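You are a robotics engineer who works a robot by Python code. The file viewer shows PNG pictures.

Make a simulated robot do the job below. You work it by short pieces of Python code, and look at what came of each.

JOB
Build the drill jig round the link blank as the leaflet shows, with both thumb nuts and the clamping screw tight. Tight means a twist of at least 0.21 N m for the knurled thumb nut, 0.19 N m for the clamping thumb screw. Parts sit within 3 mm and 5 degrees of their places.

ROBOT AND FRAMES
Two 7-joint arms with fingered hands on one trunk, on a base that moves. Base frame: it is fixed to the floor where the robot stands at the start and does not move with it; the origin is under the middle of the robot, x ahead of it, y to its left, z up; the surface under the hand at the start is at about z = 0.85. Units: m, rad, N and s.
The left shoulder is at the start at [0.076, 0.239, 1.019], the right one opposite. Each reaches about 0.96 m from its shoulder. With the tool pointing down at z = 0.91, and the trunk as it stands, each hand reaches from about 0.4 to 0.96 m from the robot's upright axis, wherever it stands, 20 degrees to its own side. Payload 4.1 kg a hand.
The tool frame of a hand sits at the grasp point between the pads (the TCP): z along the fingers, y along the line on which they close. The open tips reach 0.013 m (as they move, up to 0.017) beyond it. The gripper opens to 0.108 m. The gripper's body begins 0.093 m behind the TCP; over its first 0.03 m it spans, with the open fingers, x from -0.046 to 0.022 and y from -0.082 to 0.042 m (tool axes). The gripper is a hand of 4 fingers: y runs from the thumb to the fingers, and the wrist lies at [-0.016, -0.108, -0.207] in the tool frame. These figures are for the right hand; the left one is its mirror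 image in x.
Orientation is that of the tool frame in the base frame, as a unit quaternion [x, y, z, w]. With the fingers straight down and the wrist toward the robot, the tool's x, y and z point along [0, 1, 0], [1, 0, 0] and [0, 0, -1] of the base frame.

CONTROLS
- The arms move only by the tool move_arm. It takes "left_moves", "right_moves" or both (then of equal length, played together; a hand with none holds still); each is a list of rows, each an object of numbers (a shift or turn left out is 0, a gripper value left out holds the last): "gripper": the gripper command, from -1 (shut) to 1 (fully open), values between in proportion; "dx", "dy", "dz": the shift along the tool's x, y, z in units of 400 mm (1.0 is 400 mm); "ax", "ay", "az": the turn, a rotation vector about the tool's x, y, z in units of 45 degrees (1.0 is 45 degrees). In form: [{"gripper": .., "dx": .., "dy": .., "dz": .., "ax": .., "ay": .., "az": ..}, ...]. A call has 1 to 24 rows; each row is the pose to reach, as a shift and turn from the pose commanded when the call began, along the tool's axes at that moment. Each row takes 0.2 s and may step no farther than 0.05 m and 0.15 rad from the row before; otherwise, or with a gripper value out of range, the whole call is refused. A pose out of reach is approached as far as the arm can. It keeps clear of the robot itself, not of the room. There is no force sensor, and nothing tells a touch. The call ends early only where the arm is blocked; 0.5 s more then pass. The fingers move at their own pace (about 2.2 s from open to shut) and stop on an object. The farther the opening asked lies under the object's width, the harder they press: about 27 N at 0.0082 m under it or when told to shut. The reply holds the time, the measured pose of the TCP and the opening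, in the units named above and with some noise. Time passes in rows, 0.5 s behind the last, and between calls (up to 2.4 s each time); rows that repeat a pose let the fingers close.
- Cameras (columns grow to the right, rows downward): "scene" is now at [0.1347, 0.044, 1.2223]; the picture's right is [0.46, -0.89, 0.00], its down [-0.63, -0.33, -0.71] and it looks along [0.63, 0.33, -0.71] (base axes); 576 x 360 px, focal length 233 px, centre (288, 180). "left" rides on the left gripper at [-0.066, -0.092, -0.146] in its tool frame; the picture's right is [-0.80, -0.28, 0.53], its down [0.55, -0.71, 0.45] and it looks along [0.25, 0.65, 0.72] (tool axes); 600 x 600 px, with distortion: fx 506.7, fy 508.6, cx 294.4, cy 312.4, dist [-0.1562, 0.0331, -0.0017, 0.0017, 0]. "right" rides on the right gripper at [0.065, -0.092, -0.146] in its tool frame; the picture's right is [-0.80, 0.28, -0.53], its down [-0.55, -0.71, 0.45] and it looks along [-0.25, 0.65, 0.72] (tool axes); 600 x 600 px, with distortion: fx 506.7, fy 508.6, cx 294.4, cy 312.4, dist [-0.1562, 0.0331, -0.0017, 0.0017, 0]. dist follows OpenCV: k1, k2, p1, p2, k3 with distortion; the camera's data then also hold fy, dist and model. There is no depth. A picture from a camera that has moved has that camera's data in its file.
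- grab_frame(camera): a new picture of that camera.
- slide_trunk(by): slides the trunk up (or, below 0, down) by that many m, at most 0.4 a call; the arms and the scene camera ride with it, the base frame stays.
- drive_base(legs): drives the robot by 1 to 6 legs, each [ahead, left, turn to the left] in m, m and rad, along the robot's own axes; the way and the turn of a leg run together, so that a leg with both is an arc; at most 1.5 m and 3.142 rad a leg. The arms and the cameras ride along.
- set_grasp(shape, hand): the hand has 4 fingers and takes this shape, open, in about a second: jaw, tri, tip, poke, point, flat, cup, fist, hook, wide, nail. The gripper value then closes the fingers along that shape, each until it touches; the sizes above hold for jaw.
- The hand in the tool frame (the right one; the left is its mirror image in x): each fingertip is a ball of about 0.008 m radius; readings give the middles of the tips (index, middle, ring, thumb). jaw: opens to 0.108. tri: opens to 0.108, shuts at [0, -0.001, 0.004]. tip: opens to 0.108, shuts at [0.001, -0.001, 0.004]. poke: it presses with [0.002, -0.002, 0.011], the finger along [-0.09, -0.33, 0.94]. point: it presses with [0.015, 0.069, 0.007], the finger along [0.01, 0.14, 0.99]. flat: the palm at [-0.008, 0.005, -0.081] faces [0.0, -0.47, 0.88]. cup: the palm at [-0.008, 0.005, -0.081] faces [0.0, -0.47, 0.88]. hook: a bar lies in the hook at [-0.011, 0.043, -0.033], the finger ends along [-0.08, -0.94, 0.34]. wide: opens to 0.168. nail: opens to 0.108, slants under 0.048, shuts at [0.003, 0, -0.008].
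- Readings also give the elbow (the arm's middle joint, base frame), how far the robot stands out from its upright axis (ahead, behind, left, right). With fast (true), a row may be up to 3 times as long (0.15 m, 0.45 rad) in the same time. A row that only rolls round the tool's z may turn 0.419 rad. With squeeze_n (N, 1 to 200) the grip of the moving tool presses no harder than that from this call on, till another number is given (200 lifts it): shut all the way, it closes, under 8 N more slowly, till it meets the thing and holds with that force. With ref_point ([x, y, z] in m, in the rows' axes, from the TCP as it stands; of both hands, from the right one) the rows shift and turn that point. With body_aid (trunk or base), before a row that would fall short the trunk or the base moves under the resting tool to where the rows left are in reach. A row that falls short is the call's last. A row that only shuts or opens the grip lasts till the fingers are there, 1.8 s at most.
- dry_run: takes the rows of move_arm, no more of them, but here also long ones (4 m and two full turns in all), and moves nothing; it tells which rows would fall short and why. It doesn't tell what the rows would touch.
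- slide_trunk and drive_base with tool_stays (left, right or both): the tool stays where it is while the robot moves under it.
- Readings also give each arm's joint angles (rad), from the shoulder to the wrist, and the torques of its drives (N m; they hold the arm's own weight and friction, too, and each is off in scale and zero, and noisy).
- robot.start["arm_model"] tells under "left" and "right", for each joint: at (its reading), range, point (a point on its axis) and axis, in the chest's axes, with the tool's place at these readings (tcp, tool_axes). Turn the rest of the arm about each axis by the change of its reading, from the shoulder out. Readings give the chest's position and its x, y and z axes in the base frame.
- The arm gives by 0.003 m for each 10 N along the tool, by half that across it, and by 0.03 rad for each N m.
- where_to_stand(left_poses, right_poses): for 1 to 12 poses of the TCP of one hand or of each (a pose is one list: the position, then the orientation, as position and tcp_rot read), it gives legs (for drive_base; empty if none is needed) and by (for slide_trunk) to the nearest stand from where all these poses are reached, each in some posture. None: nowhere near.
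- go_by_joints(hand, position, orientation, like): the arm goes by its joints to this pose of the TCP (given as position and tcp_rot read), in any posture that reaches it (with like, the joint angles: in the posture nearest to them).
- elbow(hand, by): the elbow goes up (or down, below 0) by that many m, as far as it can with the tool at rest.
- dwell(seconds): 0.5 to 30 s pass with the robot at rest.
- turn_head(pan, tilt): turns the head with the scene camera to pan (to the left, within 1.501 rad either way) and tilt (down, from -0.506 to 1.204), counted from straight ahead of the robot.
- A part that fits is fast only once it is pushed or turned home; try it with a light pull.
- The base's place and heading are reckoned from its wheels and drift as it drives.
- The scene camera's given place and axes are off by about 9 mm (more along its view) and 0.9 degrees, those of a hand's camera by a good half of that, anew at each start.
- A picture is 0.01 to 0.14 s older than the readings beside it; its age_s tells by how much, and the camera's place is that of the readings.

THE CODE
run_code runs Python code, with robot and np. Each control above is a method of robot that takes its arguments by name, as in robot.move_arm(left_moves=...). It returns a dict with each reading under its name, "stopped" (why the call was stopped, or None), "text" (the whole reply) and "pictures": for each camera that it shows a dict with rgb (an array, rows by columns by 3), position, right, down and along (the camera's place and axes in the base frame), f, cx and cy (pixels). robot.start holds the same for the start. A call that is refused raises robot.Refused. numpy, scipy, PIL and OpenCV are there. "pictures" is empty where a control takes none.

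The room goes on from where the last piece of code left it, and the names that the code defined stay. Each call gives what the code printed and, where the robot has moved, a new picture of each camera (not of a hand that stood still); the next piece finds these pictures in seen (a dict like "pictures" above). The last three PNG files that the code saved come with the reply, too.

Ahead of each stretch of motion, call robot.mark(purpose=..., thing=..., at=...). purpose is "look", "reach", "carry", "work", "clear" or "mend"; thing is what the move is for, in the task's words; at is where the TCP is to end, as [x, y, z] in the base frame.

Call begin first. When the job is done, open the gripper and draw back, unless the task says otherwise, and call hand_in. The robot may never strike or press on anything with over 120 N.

Request:
begin()

```text
The code runs in /workdir/runs/start0.
time_s: 0.0
left_position: [0.4549, 0.4998, 1.1312]
left_tcp_rot: [0.707, 0.707, 0.0, 0.0]
left_finger_gap: 0.1075
left_shape: jaw
left_fingertips: [[-0.0083, 0.0613, 0.0045], [0.0109, 0.063, 0.0043], [0.0276, 0.0617, 0.0005], [0.0064, -0.0608, 0.0018]]
left_joint angles: [0.272, 1.731, 0.579, 2.0, 1.751, -1.698, 0.581]
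left_joint torques: [10.22, 19.02, 7.71, -2.56, -1.0, 0.59, -0.01]
left_elbow: [0.1097, 0.612, 1.105]
right_position: [0.6479, 0.0287, 1.1361]
right_tcp_rot: [0.707, 0.707, -0.001, 0.0]
right_finger_gap: 0.1076
right_shape: jaw
right_fingertips: [[0.0086, 0.0608, 0.0041], [-0.0109, 0.0618, 0.0044], [-0.0283, 0.0622, 0.0005], [-0.007, -0.061, 0.0023]]
right_joint angles: [1.974, 0.644, -1.086, 1.211, -1.782, 1.665, -2.171]
right_joint torques: [25.13, 9.9, 12.97, -3.08, -0.09, -0.98, 0.26]
right_elbow: [0.4249, -0.2808, 1.2301]
trunk travel left (down, up): [-0.525, 0.415]
robot x, y, heading: [0.0016, -0.001, -0.0]
stands out: [0.73, 0.289, 0.687, 0.357]
chest position: [0.0037, 0.0011, 1.0184]
chest axes: [[1.0, 0.0, -0.0035], [0.0, 1.0, -0.002], [0.0035, 0.002, 1.0]]
head pan, tilt: [0.478, 0.78]
at 0 s; pictures: scene, right, left
```

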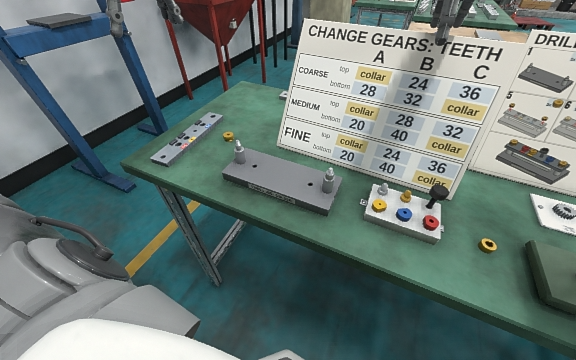

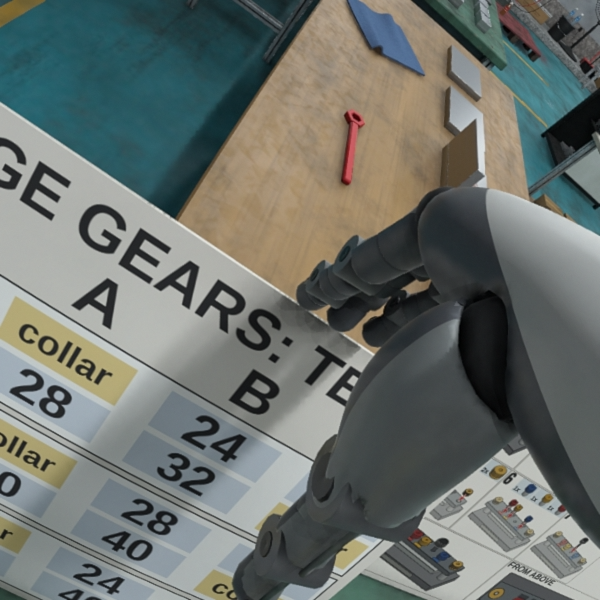

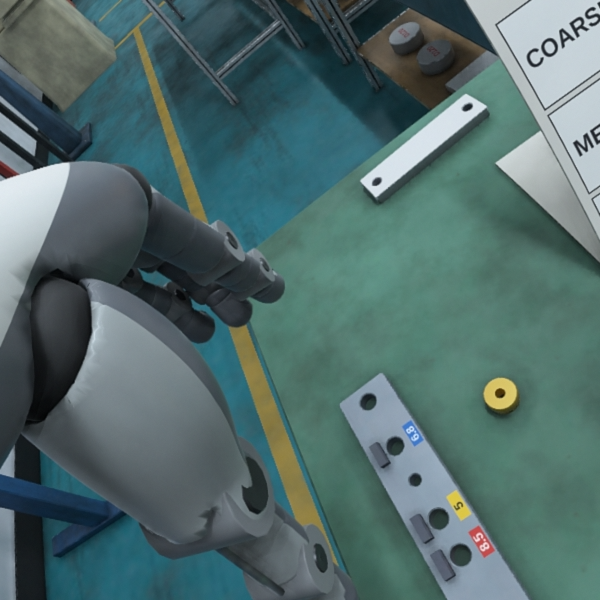

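```python
import numpy as np, cv2, json
from PIL import Image
print(robot.start.keys())
for k,v in robot.start['pictures'].items():
    print(k,{a:(b if a!='rgb' else b.shape) for a,b in v.items()})
print(robot.start['arm_model'])
def save(p,name,box=None,s=2):
    im=p['rgb'] if isinstance(p,dict) else p
    if box: im=im[box[1]:box[3],box[0]:box[2]]
    im=cv2.resize(np.ascontiguousarray(im),None,fx=s,fy=s,interpolation=cv2.INTER_CUBIC)
    Image.fromarray(im).save(name)
save(robot.start['pictures']['scene'],'a.png',None,3)
```

```text
dict_keys(['stopped', 'text', 'time_s', 'left_position', 'left_tcp_rot', 'left_finger_gap', 'left_shape', 'left_fingertips', 'left_joint angles', 'left_joint torques', 'left_elbow', 'right_position', 'right_tcp_rot', 'right_finger_gap', 'right_shape', 'right_fingertips', 'right_joint angles', 'right_joint torques', 'right_elbow', 'trunk travel left (down, up)', 'robot x, y, heading', 'stands out', 'chest position', 'chest axes', 'head pan, tilt', 'pictures', 'arm_model'])
scene {'position': array([0.1347, 0.044 , 1.2223]), 'right': array([ 4.598e-01, -8.880e-01,  2.000e-04]), 'down': array([-0.6274, -0.325 , -0.7077]), 'along': array([ 0.6285,  0.3253, -0.7065]), 'f': 232.9, 'cx': 288.0, 'cy': 180.0, 'age_s': 0.043, 'rgb': (360, 576, 3)}
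right {'position': array([0.5543, 0.0923, 1.2793]), 'right': array([ 0.2832, -0.7967,  0.5339]), 'down': array([-0.7063, -0.5498, -0.4458]), 'along': array([ 0.6487, -0.2508, -0.7185]), 'f': 506.7, 'cx': 294.4, 'cy': 312.4, 'fy': 508.6, 'dist': array([-0.1562,  0.0331, -0.0017,  0.0017,  0.    ]), 'model': 'radial', 'age_s': 0.035, 'rgb': (600, 600, 3)}
left {'position': array([0.3638, 0.433 , 1.2765]), 'right': array([-0.2849, -0.7978, -0.5313]), 'down': array([-0.7059,  0.5496, -0.4468]), 'along': array([ 0.6485,  0.2478, -0.7198]), 'f': 506.7, 'cx': 294.4, 'cy': 312.4, 'fy': 508.6, 'dist': array([-0.1562,  0.0331, -0.0017,  0.0017,  0.    ]), 'model': 'radial', 'age_s': 0.018, 'rgb': (600, 600, 3)}
{'left': {'at': [0.27314, 1.73119, 0.5791, 2.0005, 1.74987, -1.69821, 0.58137], 'range': [[-1.15192, 2.96706], [-0.40143, 2.56563], [-2.56563, 2.56563], [0.03491, 2.51327], [-2.86234, 2.86234], [-2.00713, 2.00713], [-3.00197, 3.00197]], 'point': [[0.0665, 0.1636, 0.0009], [0.0723, 0.237, 0.0018], [0.0766, 0.3502, 0.0209], [0.1072, 0.6095, 0.0889], [0.1784, 0.5781, 0.167], [0.3375, 0.5098, 0.324], [0.3709, 0.51, 0.2803]], 'axis': [[0.001, -0.9548, -0.2974], [0.9621, -0.0802, 0.2608], [-0.037, -0.9853, -0.1667], [0.7527, 0.0823, -0.6532], [-0.5822, 0.5464, -0.6021], [-0.4365, -0.8348, -0.3355], [-0.6064, -0.0025, 0.7951]], 'slides': [False, False, False, False, False, False, False], 'tcp': [0.447, 0.4943, 0.1176], 'tool_axes': [[-0.0001, 1.0, 0.0031], [1.0, 0.0001, 0.0058], [0.0058, 0.0031, -1.0]]}, 'right': {'at': [1.97309, 0.64438, -1.08647, 1.21108, -1.78268, 1.66592, -2.17189], 'range': [[-1.15192, 2.96706], [-0.40143, 2.56563], [-2.56563, 2.56563], [0.03491, 2.51327], [-2.86234, 2.86234], [-2.00713, 2.00713], [-3.00197, 3.00197]], 'point': [[0.0665, -0.1677, 0.0002], [0.0864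, -0.2324, 0.0291], [0.1857, -0.257, 0.0813], [0.4203, -0.2843, 0.2118], [0.486, -0.2147, 0.2664], [0.5308, 0.0063, 0.3281], [0.5642, 0.0064, 0.2844]], 'axis': [[-0.001, -0.9559, 0.2936], [0.3946, -0.2702, -0.8782], [0.8646, -0.2144, 0.4545], [-0.4941, -0.198, 0.8466], [0.39, 0.8198, 0.4194], [-0.6557, 0.567, -0.4986], [0.6065, 0.0023, -0.7951]], 'slides': [False, False, False, False, False, False, False], 'tcp': [0.6403, 0.0231, 0.1218], 'tool_axes': [[0.0, 1.0, 0.0029], [1.0, 0.0, 0.0059], [0.0059, 0.0029, -1.0]]}}
at 0 s; pictures: a.png
```

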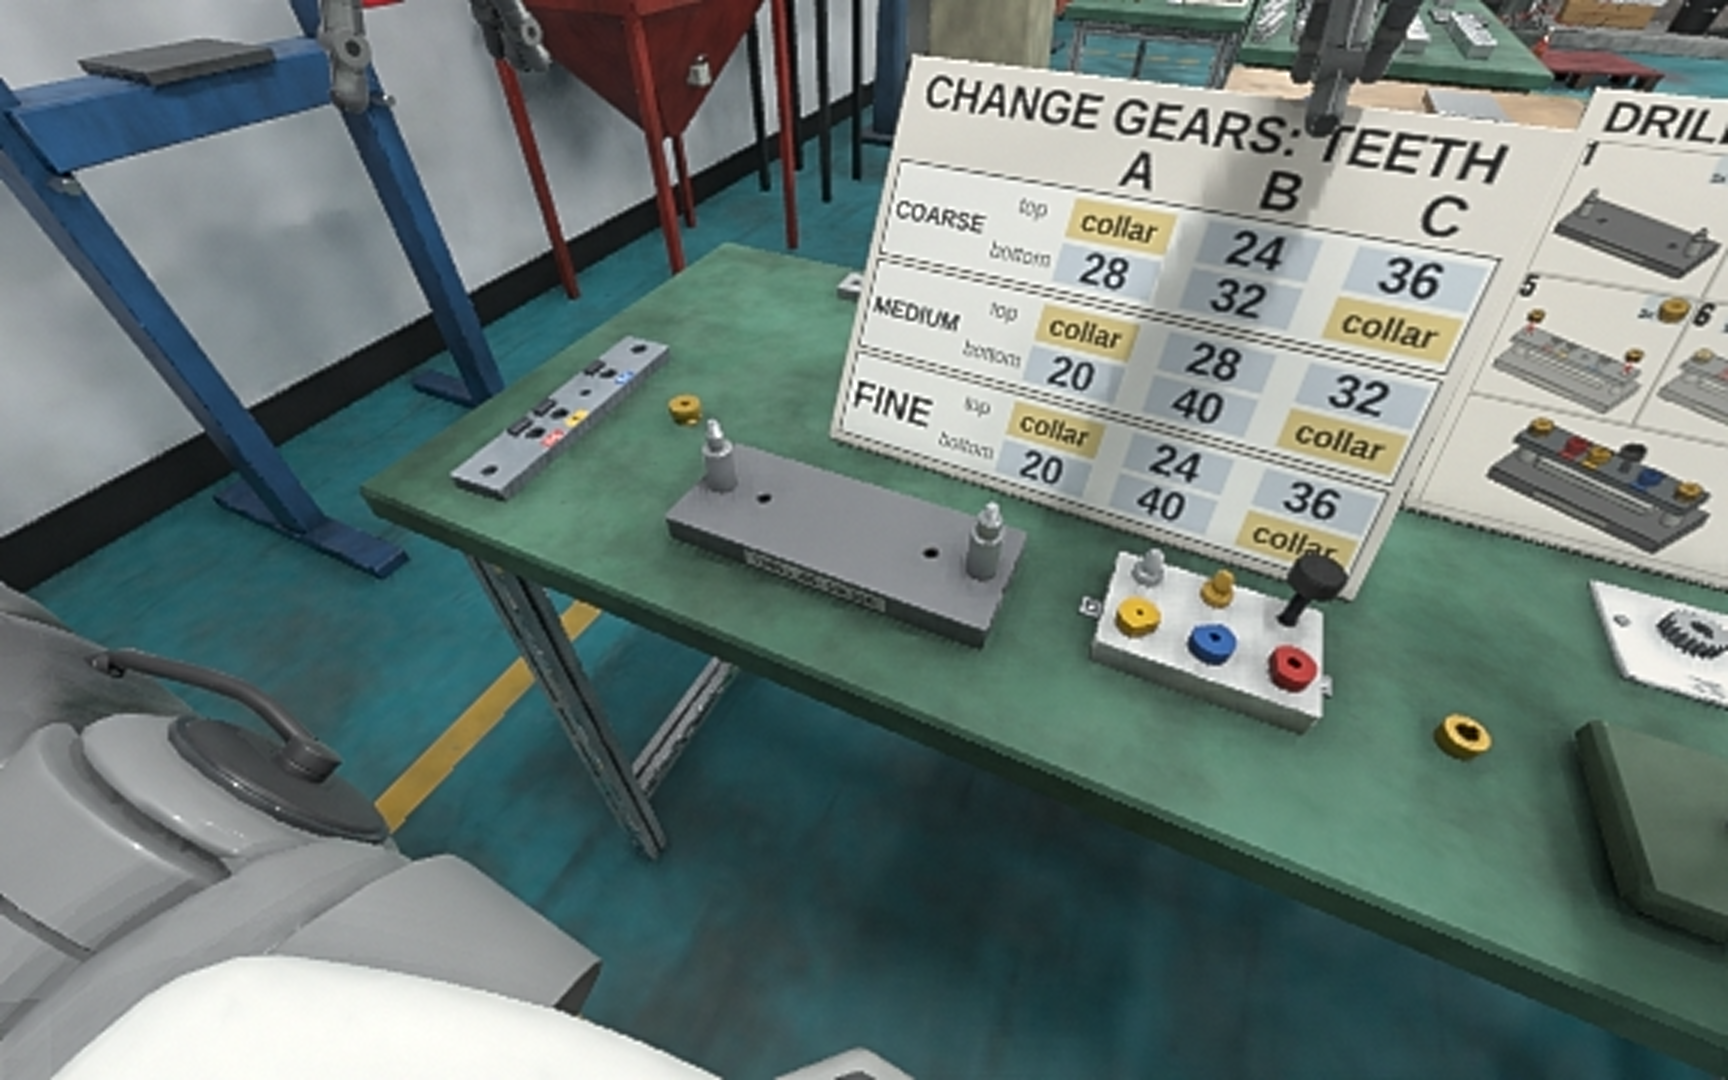

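```python
robot.mark(purpose="look",thing="leaflet",at=[0.6479,0.0287,1.1361])
r=robot.turn_head(pan=-0.35,tilt=0.55)
print(r['text'])
S1=r['pictures'].get('scene') or robot.grab_frame(camera='scene')['pictures']['scene']
print({a:(b if a!='rgb' else b.shape) for a,b in S1.items()})
save(S1,'a.png',None,3)
```

```text
time_s: 1.6
left_position: [0.4545, 0.5, 1.131]
left_tcp_rot: [0.707, 0.707, 0.0, 0.0]
left_finger_gap: 0.1075
left_shape: jaw
left_fingertips: [[-0.0083, 0.0613, 0.0045], [0.0109, 0.063, 0.0043], [0.0276, 0.0617, 0.0005], [0.0064, -0.0608, 0.0018]]
left_joint angles: [0.272, 1.73, 0.581, 2.0, 1.751, -1.7, 0.581]
left_joint torques: [10.76, 18.67, 7.09, -2.67, -1.0, 0.57, -0.01]
left_elbow: [0.1097, 0.612, 1.105]
right_position: [0.6472, 0.0275, 1.1355]
right_tcp_rot: [0.707, 0.707, -0.001, 0.0]
right_finger_gap: 0.1076
right_shape: jaw
right_fingertips: [[0.0086, 0.0608, 0.0041], [-0.0109, 0.0618, 0.0044], [-0.0283, 0.0622, 0.0005], [-0.007, -0.061, 0.0023]]
right_joint angles: [1.974, 0.644, -1.087, 1.211, -1.782, 1.667, -2.171]
right_joint torques: [25.03, 9.67, 13.0, -3.07, -0.08, -0.94, 0.24]
right_elbow: [0.4261, -0.2828, 1.2283]
trunk travel left (down, up): [-0.525, 0.415]
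robot x, y, heading: [0.0016, -0.001, -0.0]
stands out: [0.73, 0.289, 0.687, 0.357]
chest position: [0.0037, 0.0011, 1.0184]
chest axes: [[1.0, 0.0, -0.0035], [0.0, 1.0, -0.002], [0.0035, 0.002, 1.0]]
head pan, tilt: [-0.353, 0.548]
{'position': array([ 0.1488, -0.0323,  1.2447]), 'right': array([-0.3445, -0.9388,  0.003 ]), 'down': array([-0.4924,  0.178 , -0.852 ]), 'along': array([ 0.7993, -0.295 , -0.5236]), 'f': 232.9, 'cx': 288.0, 'cy': 180.0, 'age_s': 0.026, 'rgb': (360, 576, 3)}
at 2 s; pictures: scene, a.png
```

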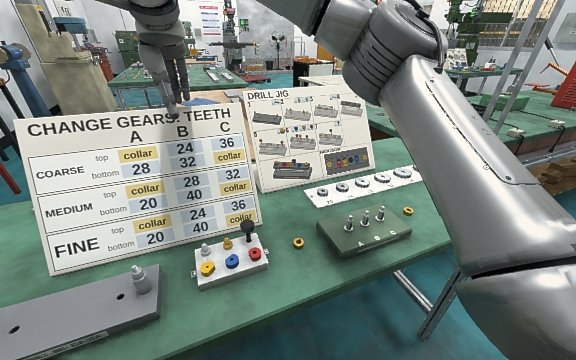

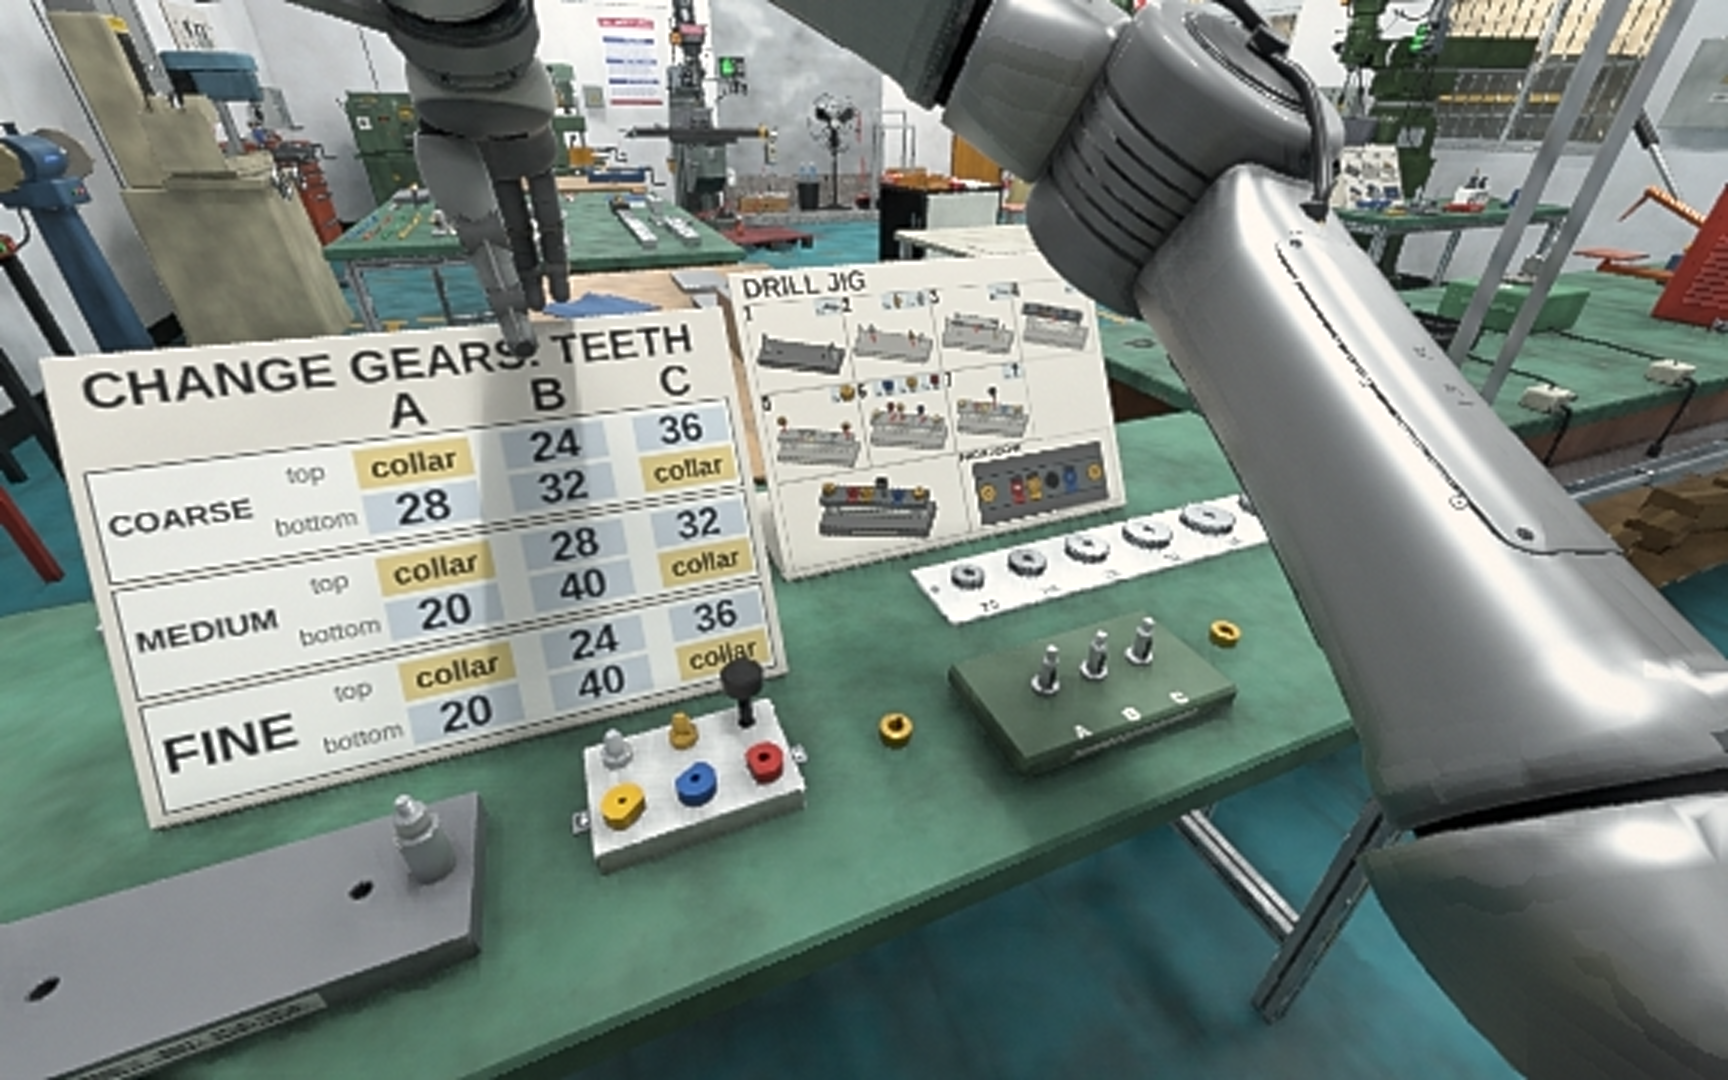

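```python
from scipy.spatial.transform import Rotation as Rot
def ray(p,u,v):
    if 'dist' in p:
        K=np.array([[p['f'],0,p['cx']],[0,p['fy'],p['cy']],[0,0,1]])
        x,y=cv2.undistortPointsIter(np.array([[[u,v]]],float),K,np.array(p['dist']),None,None,(3,50,1e-9))[0,0]
    else:
        x=(u-p['cx'])/p['f'];y=(v-p['cy'])/p['f']
    d=np.array(p['along'])+x*np.array(p['right'])+y*np.array(p['down'])
    return np.array(p['position']),d/np.linalg.norm(d)
def onz(p,u,v,z):
    o,d=ray(p,u,v); return o+d*(z-o[2])/d[2]
def proj(p,X):
    X=np.atleast_2d(X)-np.array(p['position'])
    c=np.stack([X@p['right'],X@p['down'],X@p['along']],1)
    x=c[:,0]/c[:,2];y=c[:,1]/c[:,2]
    if 'dist' in p:
        k1,k2,p1,p2,k3=p['dist'];r2=x*x+y*y;g=1+k1*r2+k2*r2*r2+k3*r2**3
        x,y=x*g+2*p1*x*y+p2*(r2+2*x*x),y*g+p1*(r2+2*y*y)+2*p2*x*y
    return np.stack([p['cx']+p['f']*x,p['cy']+p.get('fy',p['f'])*y],1).squeeze()
def tri(obs):
    A=np.zeros((3,3));b=np.zeros(3)
    for p,u,v in obs:
        o,d=ray(p,u,v);M=np.eye(3)-np.outer(d,d);A+=M;b+=M@o
    X=np.linalg.solve(A,b)
    return X,[np.round(proj(p,X)-[u,v],1) for p,u,v in obs]
def avg(cam,n=6):
    ps=[robot.grab_frame(camera=cam)['pictures'][cam] for i in range(n)]
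    p=dict(ps[-1]);p['rgb']=np.mean([q['rgb'].astype(float) for q in ps],0).round().astype(np.uint8)
    for k in ['position','right','down','along']: p[k]=np.mean([q[k] for q in ps],0)
    return p
np.set_printoptions(precision=4,suppress=True,linewidth=150)
S0=robot.start['pictures']['scene'];L0=robot.start['pictures']['left'];R0=robot.start['pictures']['right']
S1=avg('scene',8)
save(S1,'a.png',(235,80,385,200),9)
for n,(u,v) in dict(leafBL=(786/3,580/3),leafBR=(1126/3,505/3),gearsBL=(152/3,828/3),gearsBR=(790/3,675/3),collar=(896/3,735/3)).items():
    print(n,onz(S1,u,v,0.85))
for n,(u,v) in dict(nut=(684/3,412/3),baseFL=(668/3,540/3),baseFR=(982/3,646/3),pl1=(455/3,487/3),pl2=(503/3,500/3),pl3=(668/3,358/3),rackFL=(1092/3,660/3),rackFR=(1308/3,732/3),gearsBL=(832/3,440/3),gearsBR=(1352/3,600/3),tabFL=(362/3,490/3),tabBL=(722/3,245/3)).items():
    print(n,onz(S0,u,v,0.85))
for n,(u,v) in dict(nut=(501,396),b1=(376,181),b2=(467,106),p1=(368,401)).items():
    print(n,onz(L0,u,v,0.86))
```

```text
leafBL [ 0.7067 -0.1564  0.85  ]
leafBR [ 0.7204 -0.5719  0.85  ]
gearsBL [0.5748 0.2982 0.85  ]
gearsBR [ 0.5734 -0.1247  0.85  ]
collar [ 0.4838 -0.1818  0.85  ]
nut [0.538 0.44  0.85 ]
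baseFL [0.3979 0.3467 0.85  ]
baseFR [0.4142 0.1017 0.85  ]
pl1 [0.3667 0.5399 0.85  ]
pl2 [0.3733 0.4927 0.85  ]
pl3 [0.6073 0.5139 0.85  ]
rackFL [0.4363 0.0349 0.85  ]
rackFR [ 0.4439 -0.0917  0.85  ]
gearsBL [0.5636 0.2977 0.85  ]
gearsBR [ 0.5694 -0.1127  0.85  ]
tabFL [0.3294 0.6039 0.85  ]
tabBL [0.8651 0.6311 0.85  ]
nut [0.531  0.4355 0.86  ]
b1 [0.839  0.4173 0.86  ]
b2 [0.8536 0.2779 0.86  ]
p1 [0.5933 0.5412 0.86  ]
at 2 s; pictures: a.png
```

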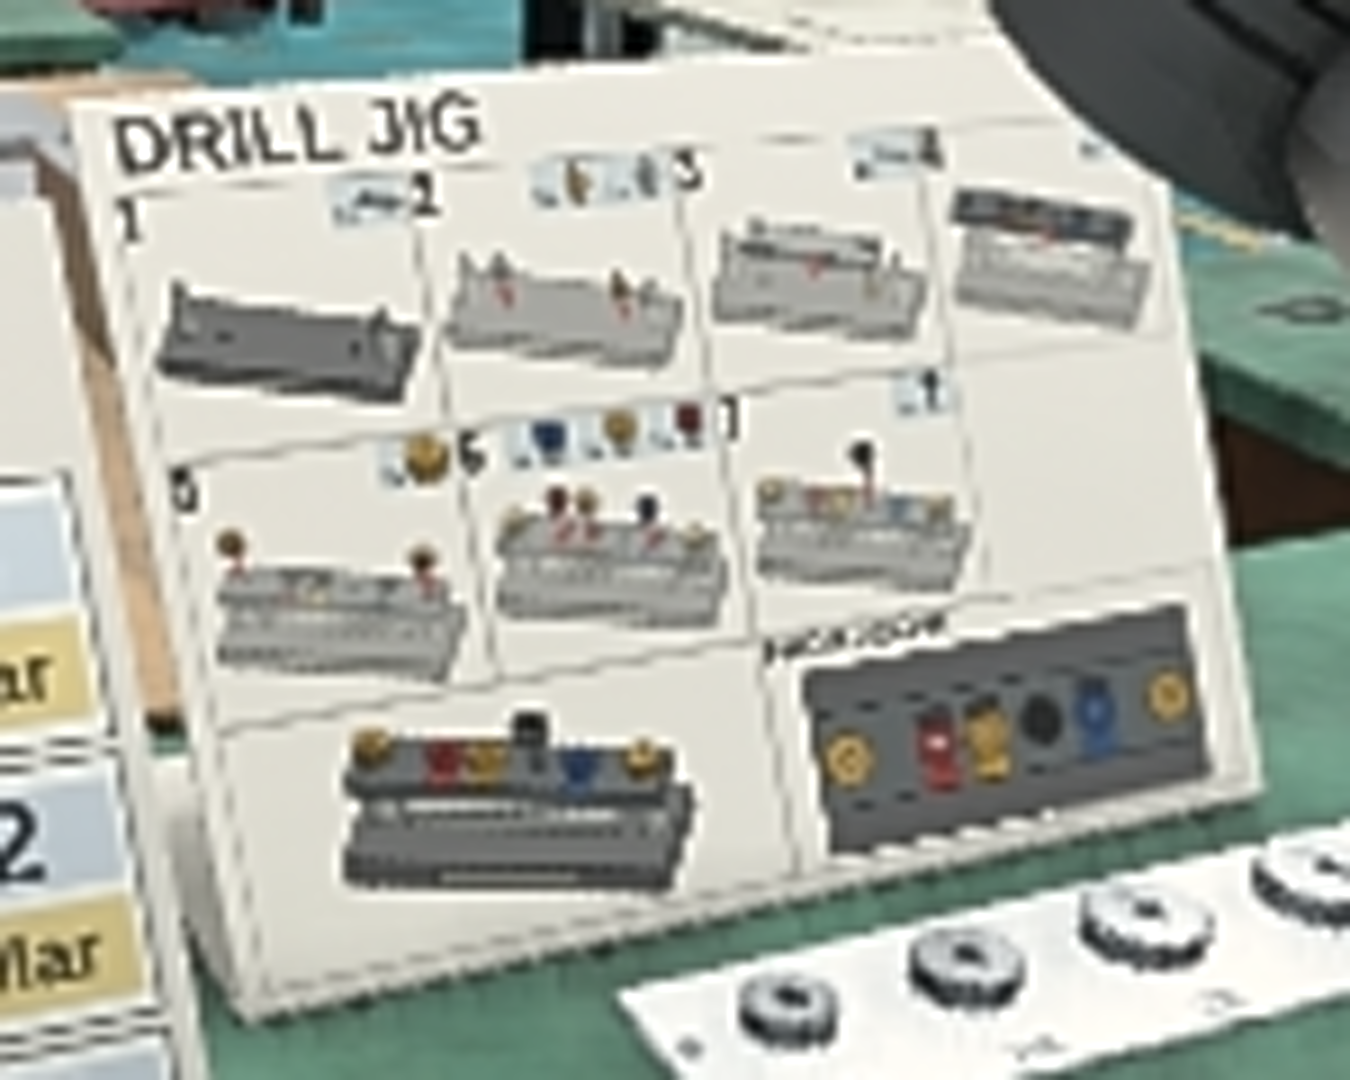

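```python
def crop(p,box,s):
    im=p['rgb'][box[1]:box[3],box[0]:box[2]]
    return cv2.resize(np.ascontiguousarray(im),None,fx=s,fy=s,interpolation=cv2.INTER_CUBIC)
Image.fromarray(np.hstack([crop(S1,(180,210,330,300),8)])).save('a.png')
L0a=avg('left',6); R0a=avg('right',6)
save(L0a,'b.png',(320,340,560,600),5)
save(R0a,'c.png',(360,420,600,600),6)
```

```text
at 2 s; pictures: a.png, b.png, c.png
```

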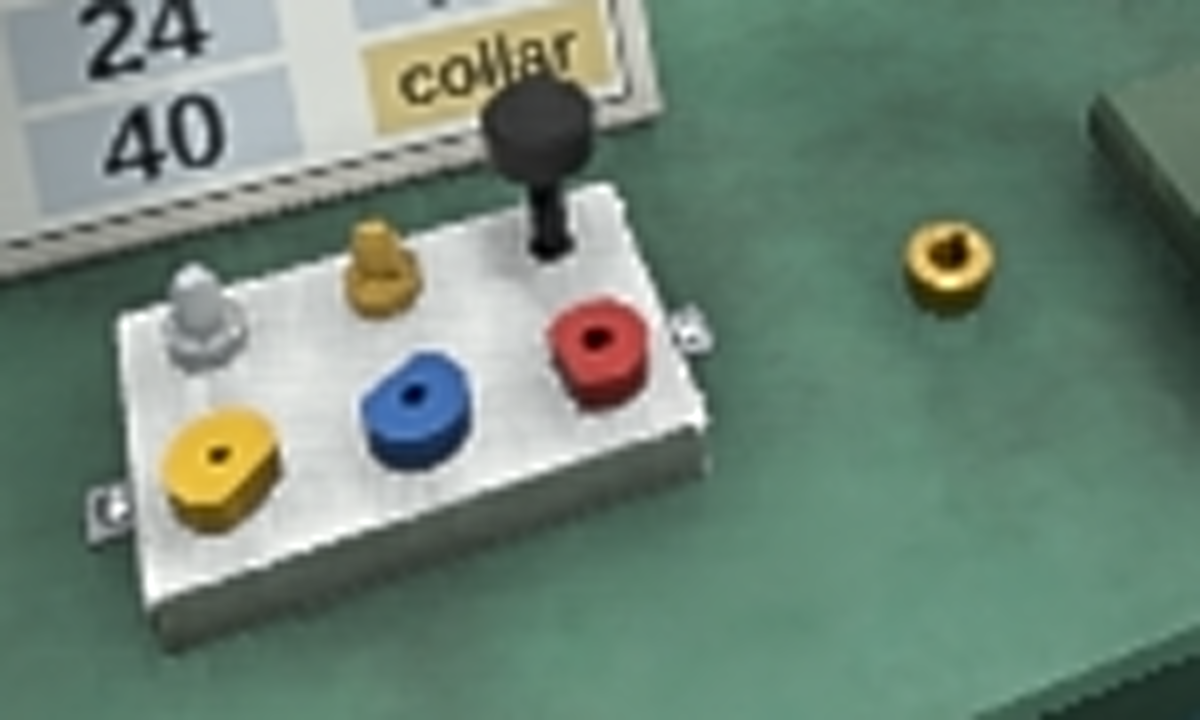

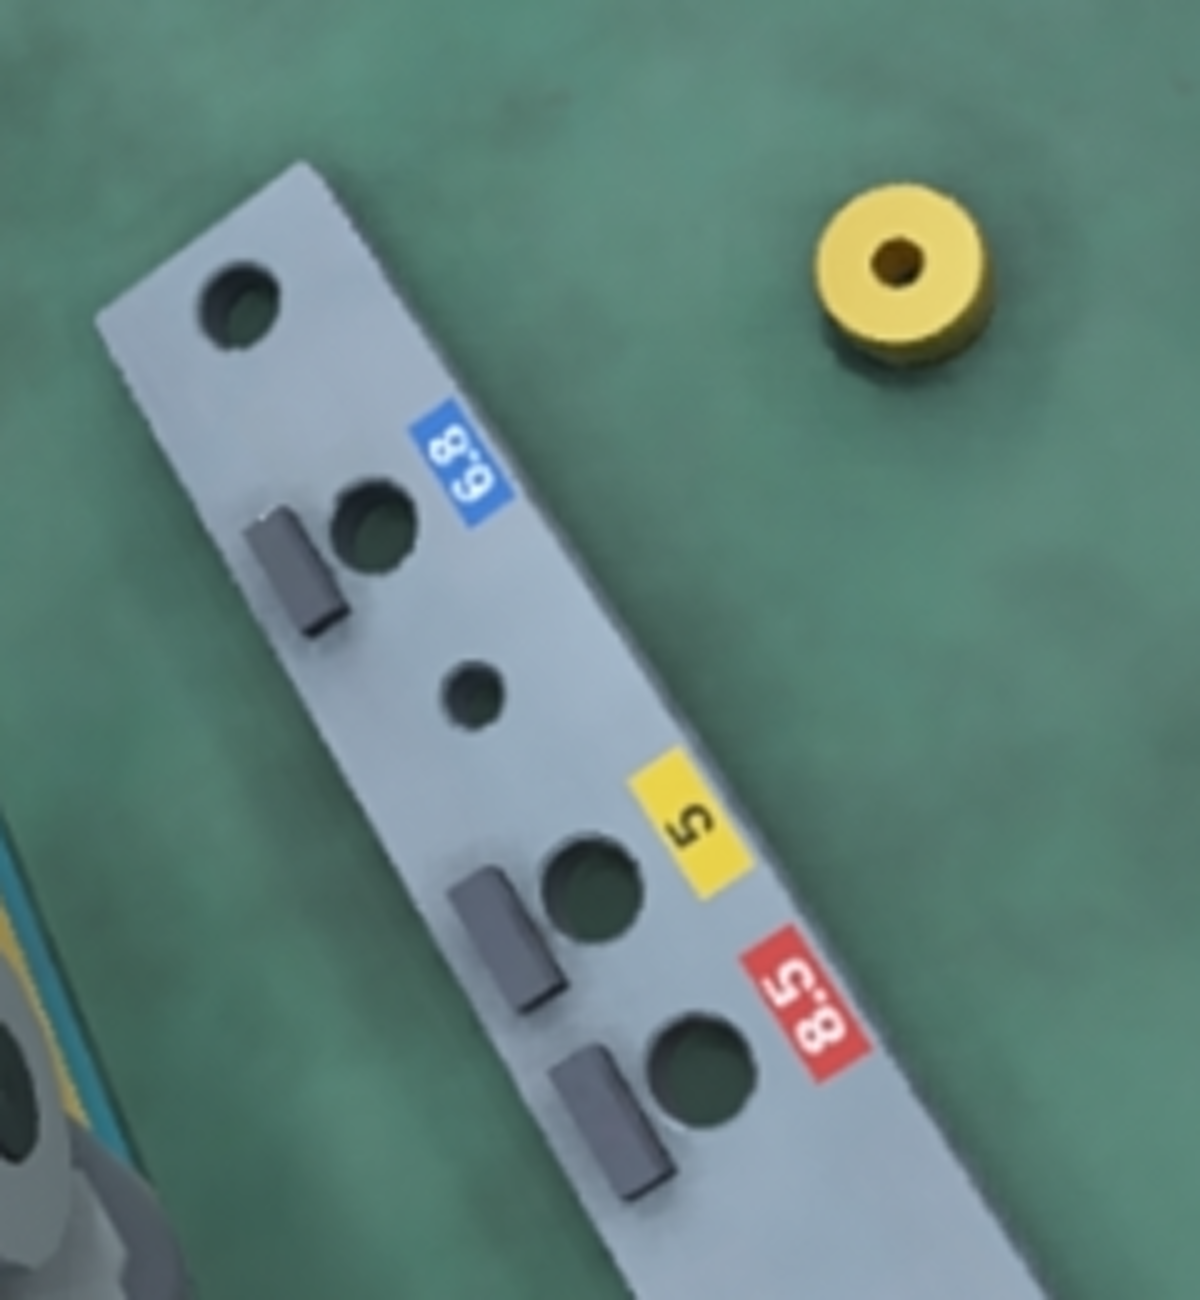

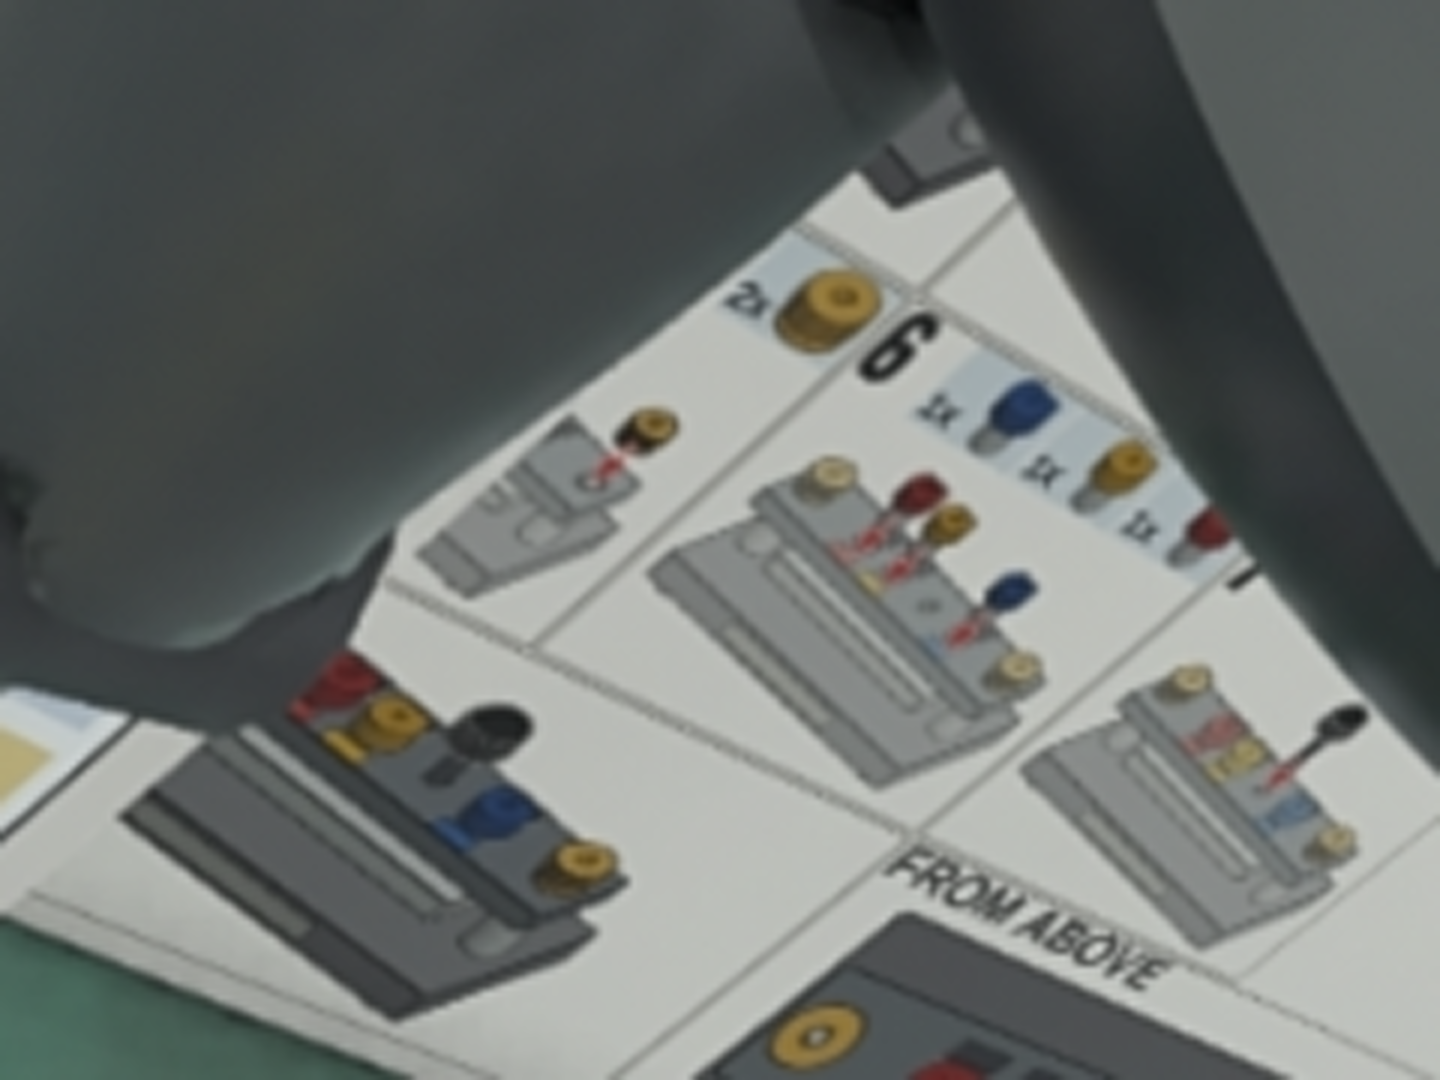

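```python
print(tri([(S0,912/3,57/3),(S1,40/3,357/3)]))
for y in (0.298,):
    o,d=ray(S0,912/3,57/3); print(o+d*(y-o[1])/d[1])
    o,d=ray(S1,40/3,357/3); print(o+d*(y-o[1])/d[1])
    o,d=ray(L0,473,0); print(o+d*(y-o[1])/d[1])
    o,d=ray(L0,600,262); print(o+d*(y-o[1])/d[1])
o,d=ray(S1,724/3,308/3); print(o+d*(-0.12-o[1])/d[1])
o,d=ray(S1,727/3,274/3); print(o+d*(-0.155-o[1])/d[1])
print(tri([(S0,1597/3,88/3),(S1,727/3,274/3)]))
# base features
for n,a,b,z in [('holeL',(764/3,498/3),(42/3,990/3),0.87),('holeR',(931/3,552/3),(360/3,889/3),0.87)]:
    print(n,tri([(S0,*a),(S1,*b)]),onz(S0,*a,z),onz(S1,*b,z))

AM=robot.start['arm_model']
def fk(h,q):
    m=AM[h];R=np.eye(3);t=np.zeros(3);pts=[];axs=[]
    for i in range(7):
        a=np.array(m['axis'][i]);a=a/np.linalg.norm(a);p=np.array(m['point'][i])
        pts.append(R@p+t);axs.append(R@a)
        Ri=Rot.from_rotvec(a*(q[i]-m['at'][i])).as_matrix()
        t=R@(p-Ri@p)+t;R=R@Ri
    return R@np.array(m['tcp'])+t,R@np.array(m['tool_axes']).T,np.array(pts),np.array(axs)
print(fk('right',robot.start['right_joint angles']))
print(robot.dry_run(right_moves=[dict(dx=-1.0,dy=-0.3)])['text'])
```

```text
(array([0.8096, 0.3463, 1.0912]), [array([-0.1, -1.4]), array([1.2, 1.4])])
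[0.7029 0.298  1.1094]
[0.7246 0.298  1.1135]
[0.6874 0.298  1.0759]
[0.5922 0.298  0.8483]
[ 0.6939 -0.12    1.1172]
[ 0.8728 -0.155   1.1075]
(array([ 0.9551, -0.1696,  1.0899]), [array([ 0.3, -1.1]), array([0.3, 0.6])])
holeL (array([0.4901, 0.3232, 0.8301]), [array([-0. , -0.2]), array([0.2, 0.3])]) [0.4533 0.2944 0.87  ] [0.4579 0.2895 0.87  ]
holeR (array([0.4975, 0.1727, 0.8296]), [array([ 0. , -0.4]), array([0.2, 0.4])]) [0.4591 0.159  0.87  ] [0.4646 0.1533 0.87  ]
(array([0.64  , 0.0238, 0.1224]), array([[-0.0008,  1.    ,  0.0067],
       [ 1.    ,  0.0008,  0.0046],
       [ 0.0046,  0.0067, -1.    ]]), array([[ 0.0665, -0.1677,  0.0002],
       [ 0.0864, -0.2324,  0.0291],
       [ 0.1857, -0.2569,  0.0814],
       [ 0.4202, -0.2841,  0.2121],
       [ 0.4858, -0.2144,  0.2668],
       [ 0.5303,  0.0066,  0.3286],
       [ 0.5638,  0.0068,  0.2849]]), array([[-0.001 , -0.9559,  0.2936],
       [ 0.3954, -0.2701, -0.8779],
       [ 0.8643, -0.2138,  0.4552],
       [-0.4947, -0.1986,  0.8461],
       [ 0.389 ,  0.8199,  0.42  ],
       [-0.6561,  0.5666, -0.4985],
       [ 0.6071,  0.0041, -0.7946]]))
every row is in reach
right fingertips at the last pose, as now bent (base frame): [[0.588, -0.365, 1.132], [0.589, -0.384, 1.132], [0.589, -0.402, 1.136], [0.466, -0.381, 1.134]]
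at 2 s; pictures: scene
```

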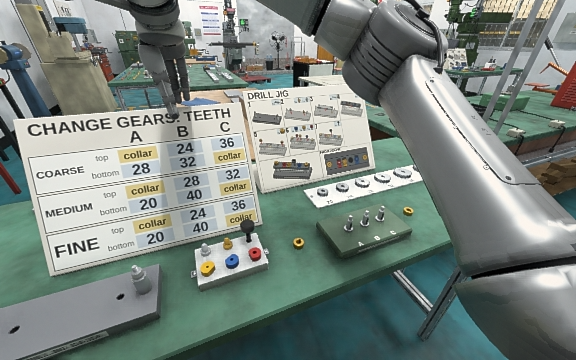

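```python
RD=np.array([[0,1,0],[1,0,0],[0,0,-1.]])   # columns: tool x,y,z in base
def Rz(d): return Rot.from_euler('z',d,degrees=True).as_matrix()
def Ry(d): return Rot.from_euler('y',d,degrees=True).as_matrix()
def Rx(d): return Rot.from_euler('x',d,degrees=True).as_matrix()
def down(yaw=0,pitch=0,roll=0):
    # yaw about base z; pitch>0 swings the fingers forward
    return Rz(yaw)@RD@Rx(-pitch)@Ry(roll)
CAM0={}
for h,p in (('left',L0),('right',R0)):
    Rt=Rot.from_quat(robot.start[h+'_tcp_rot']).as_matrix();t=np.array(robot.start[h+'_position'])
    CAM0[h]=(Rt.T@(p['position']-t),Rt.T@np.stack([p['right'],p['down'],p['along']],1))
print(CAM0)
def vcam(h,pos,R):
    p=dict(L0 if h=='left' else R0);c,Rc=CAM0[h]
    p['position']=np.array(pos)+R@c;M=R@Rc;p['right'],p['down'],p['along']=M.T;return p
leaf=np.array([[0.707,-0.156,0.85],[0.72,-0.572,0.85],[0.86,-0.57,1.11],[0.85,-0.155,1.11]])
print(down(0,20))
ims=[]
for pos,R in [((0.53,-0.40,1.12),down(-15,10)),((0.56,-0.42,1.06),down(-15,15)),((0.55,-0.36,1.06),down(-25,15))]:
    im=R0['rgb'].copy();uv=proj(vcam('right',pos,R),leaf);print(uv)
    cv2.polylines(im,[uv.astype(np.int32)],True,(255,0,0),2);ims.append(im)
Image.fromarray(np.hstack(ims)).save('a.png')
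```

```text
{'left': (array([-0.0668, -0.0911, -0.1453]), array([[-0.7978,  0.5496,  0.2478],
       [-0.2849, -0.7059,  0.6485],
       [ 0.5313,  0.4468,  0.7198]])), 'right': (array([ 0.0634, -0.0938, -0.1432]), array([[-0.7975, -0.5492, -0.2498],
       [ 0.2824, -0.7057,  0.6497],
       [-0.5332,  0.4476,  0.7179]]))}
[[ 0.      0.9397  0.342 ]
 [ 1.      0.      0.    ]
 [ 0.      0.342  -0.9397]]
[[-153.584   265.8465]
 [ 277.1292  412.9508]
 [ 423.1262  165.4864]
 [ -15.2716 -109.6895]]
[[-232.0953  248.685 ]
 [ 281.1232  429.3348]
 [ 438.8314  145.9597]
 [ -54.1771 -202.7473]]
[[-200.6305  298.837 ]
 [ 300.2639  400.2917]
 [ 428.0807  128.3368]
 [ -59.7699 -194.8622]]
at 2 s; pictures: a.png
```

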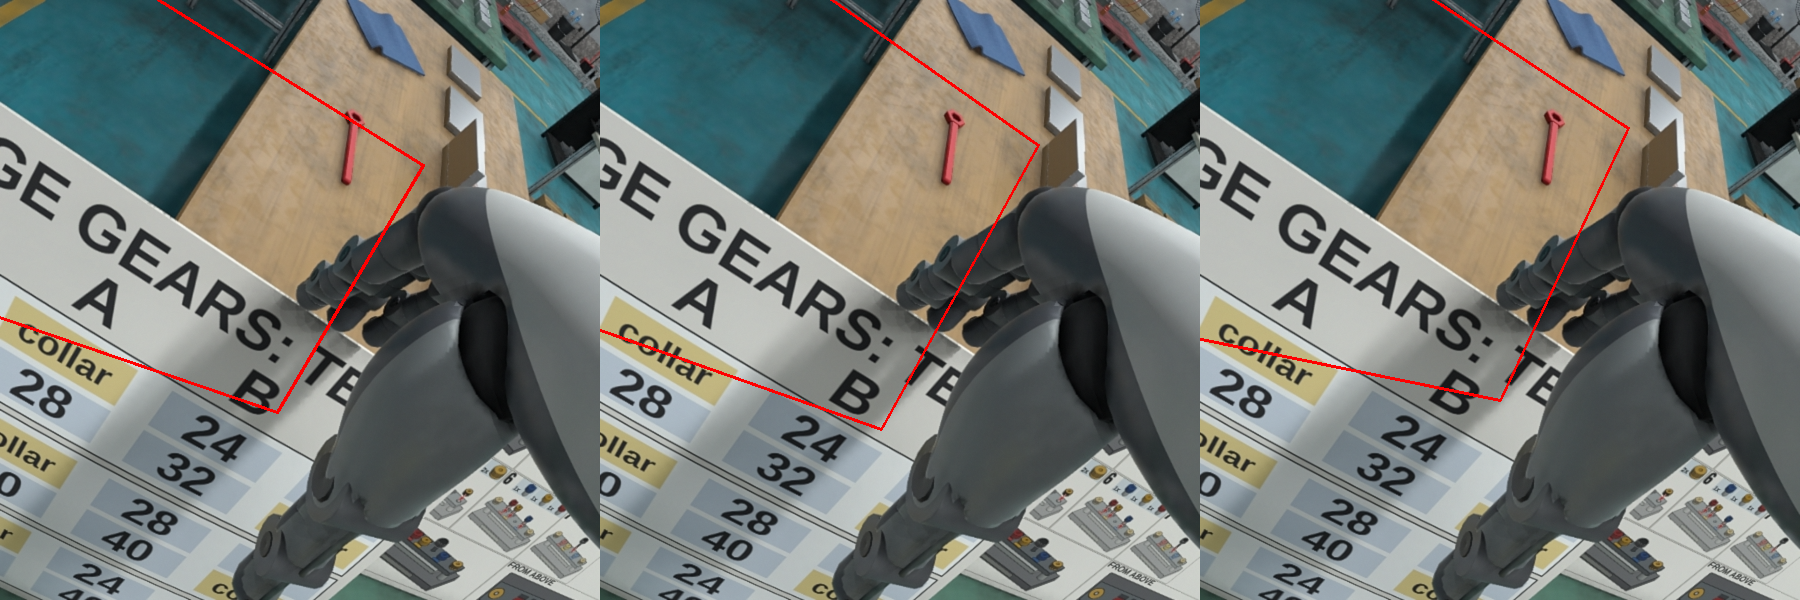

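```python
rs=[robot.grab_frame(camera='right') for i in range(12)]
print(rs[0].keys())
P=np.array([r['pictures']['right']['position'] for r in rs]);print(P.mean(0),P.std(0))
P=np.array([r['pictures']['right']['along'] for r in rs]);print(P.mean(0),P.std(0))
if 'right_position' in rs[0]:
    P=np.array([r['right_position'] for r in rs]);print(P.mean(0),P.std(0))
    P=np.array([r['right_tcp_rot'] for r in rs]);print(P.mean(0),P.std(0))
    P=np.array([r['right_joint angles'] for r in rs]);print(P.mean(0),P.std(0))
    P=np.array([r['right_joint torques'] for r in rs]);print(P.mean(0),P.std(0))
ims=[]
for pos,R in [((0.52,-0.36,1.10),down(0,20)),((0.54,-0.36,1.05),down(0,25)),((0.50,-0.30,1.07),down(-8,25))]:
    im=R0['rgb'].copy();uv=proj(vcam('right',pos,R),leaf);print(uv)
    cv2.polylines(im,[uv.astype(np.int32)],True,(255,0,0),2);ims.append(im)
Image.fromarray(np.hstack(ims)).save('a.png')
```

```text
dict_keys(['stopped', 'text', 'taken', 'pictures'])
[0.554  0.0927 1.2795] [0. 0. 0.]
[ 0.648  -0.2516 -0.7189] [0. 0. 0.]
[[-49.3127 301.1569]
 [329.8216 515.7316]
 [487.9499 281.5632]
 [144.4895  14.7532]]
[[-68.8869 293.7249]
 [351.9099 531.5494]
 [507.8302 273.9106]
 [151.5238  -9.7314]]
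[[-27.9536 324.4641]
 [354.2169 495.9354]
 [477.4292 265.4264]
 [156.7982  22.0774]]
at 2 s; pictures: a.png
```

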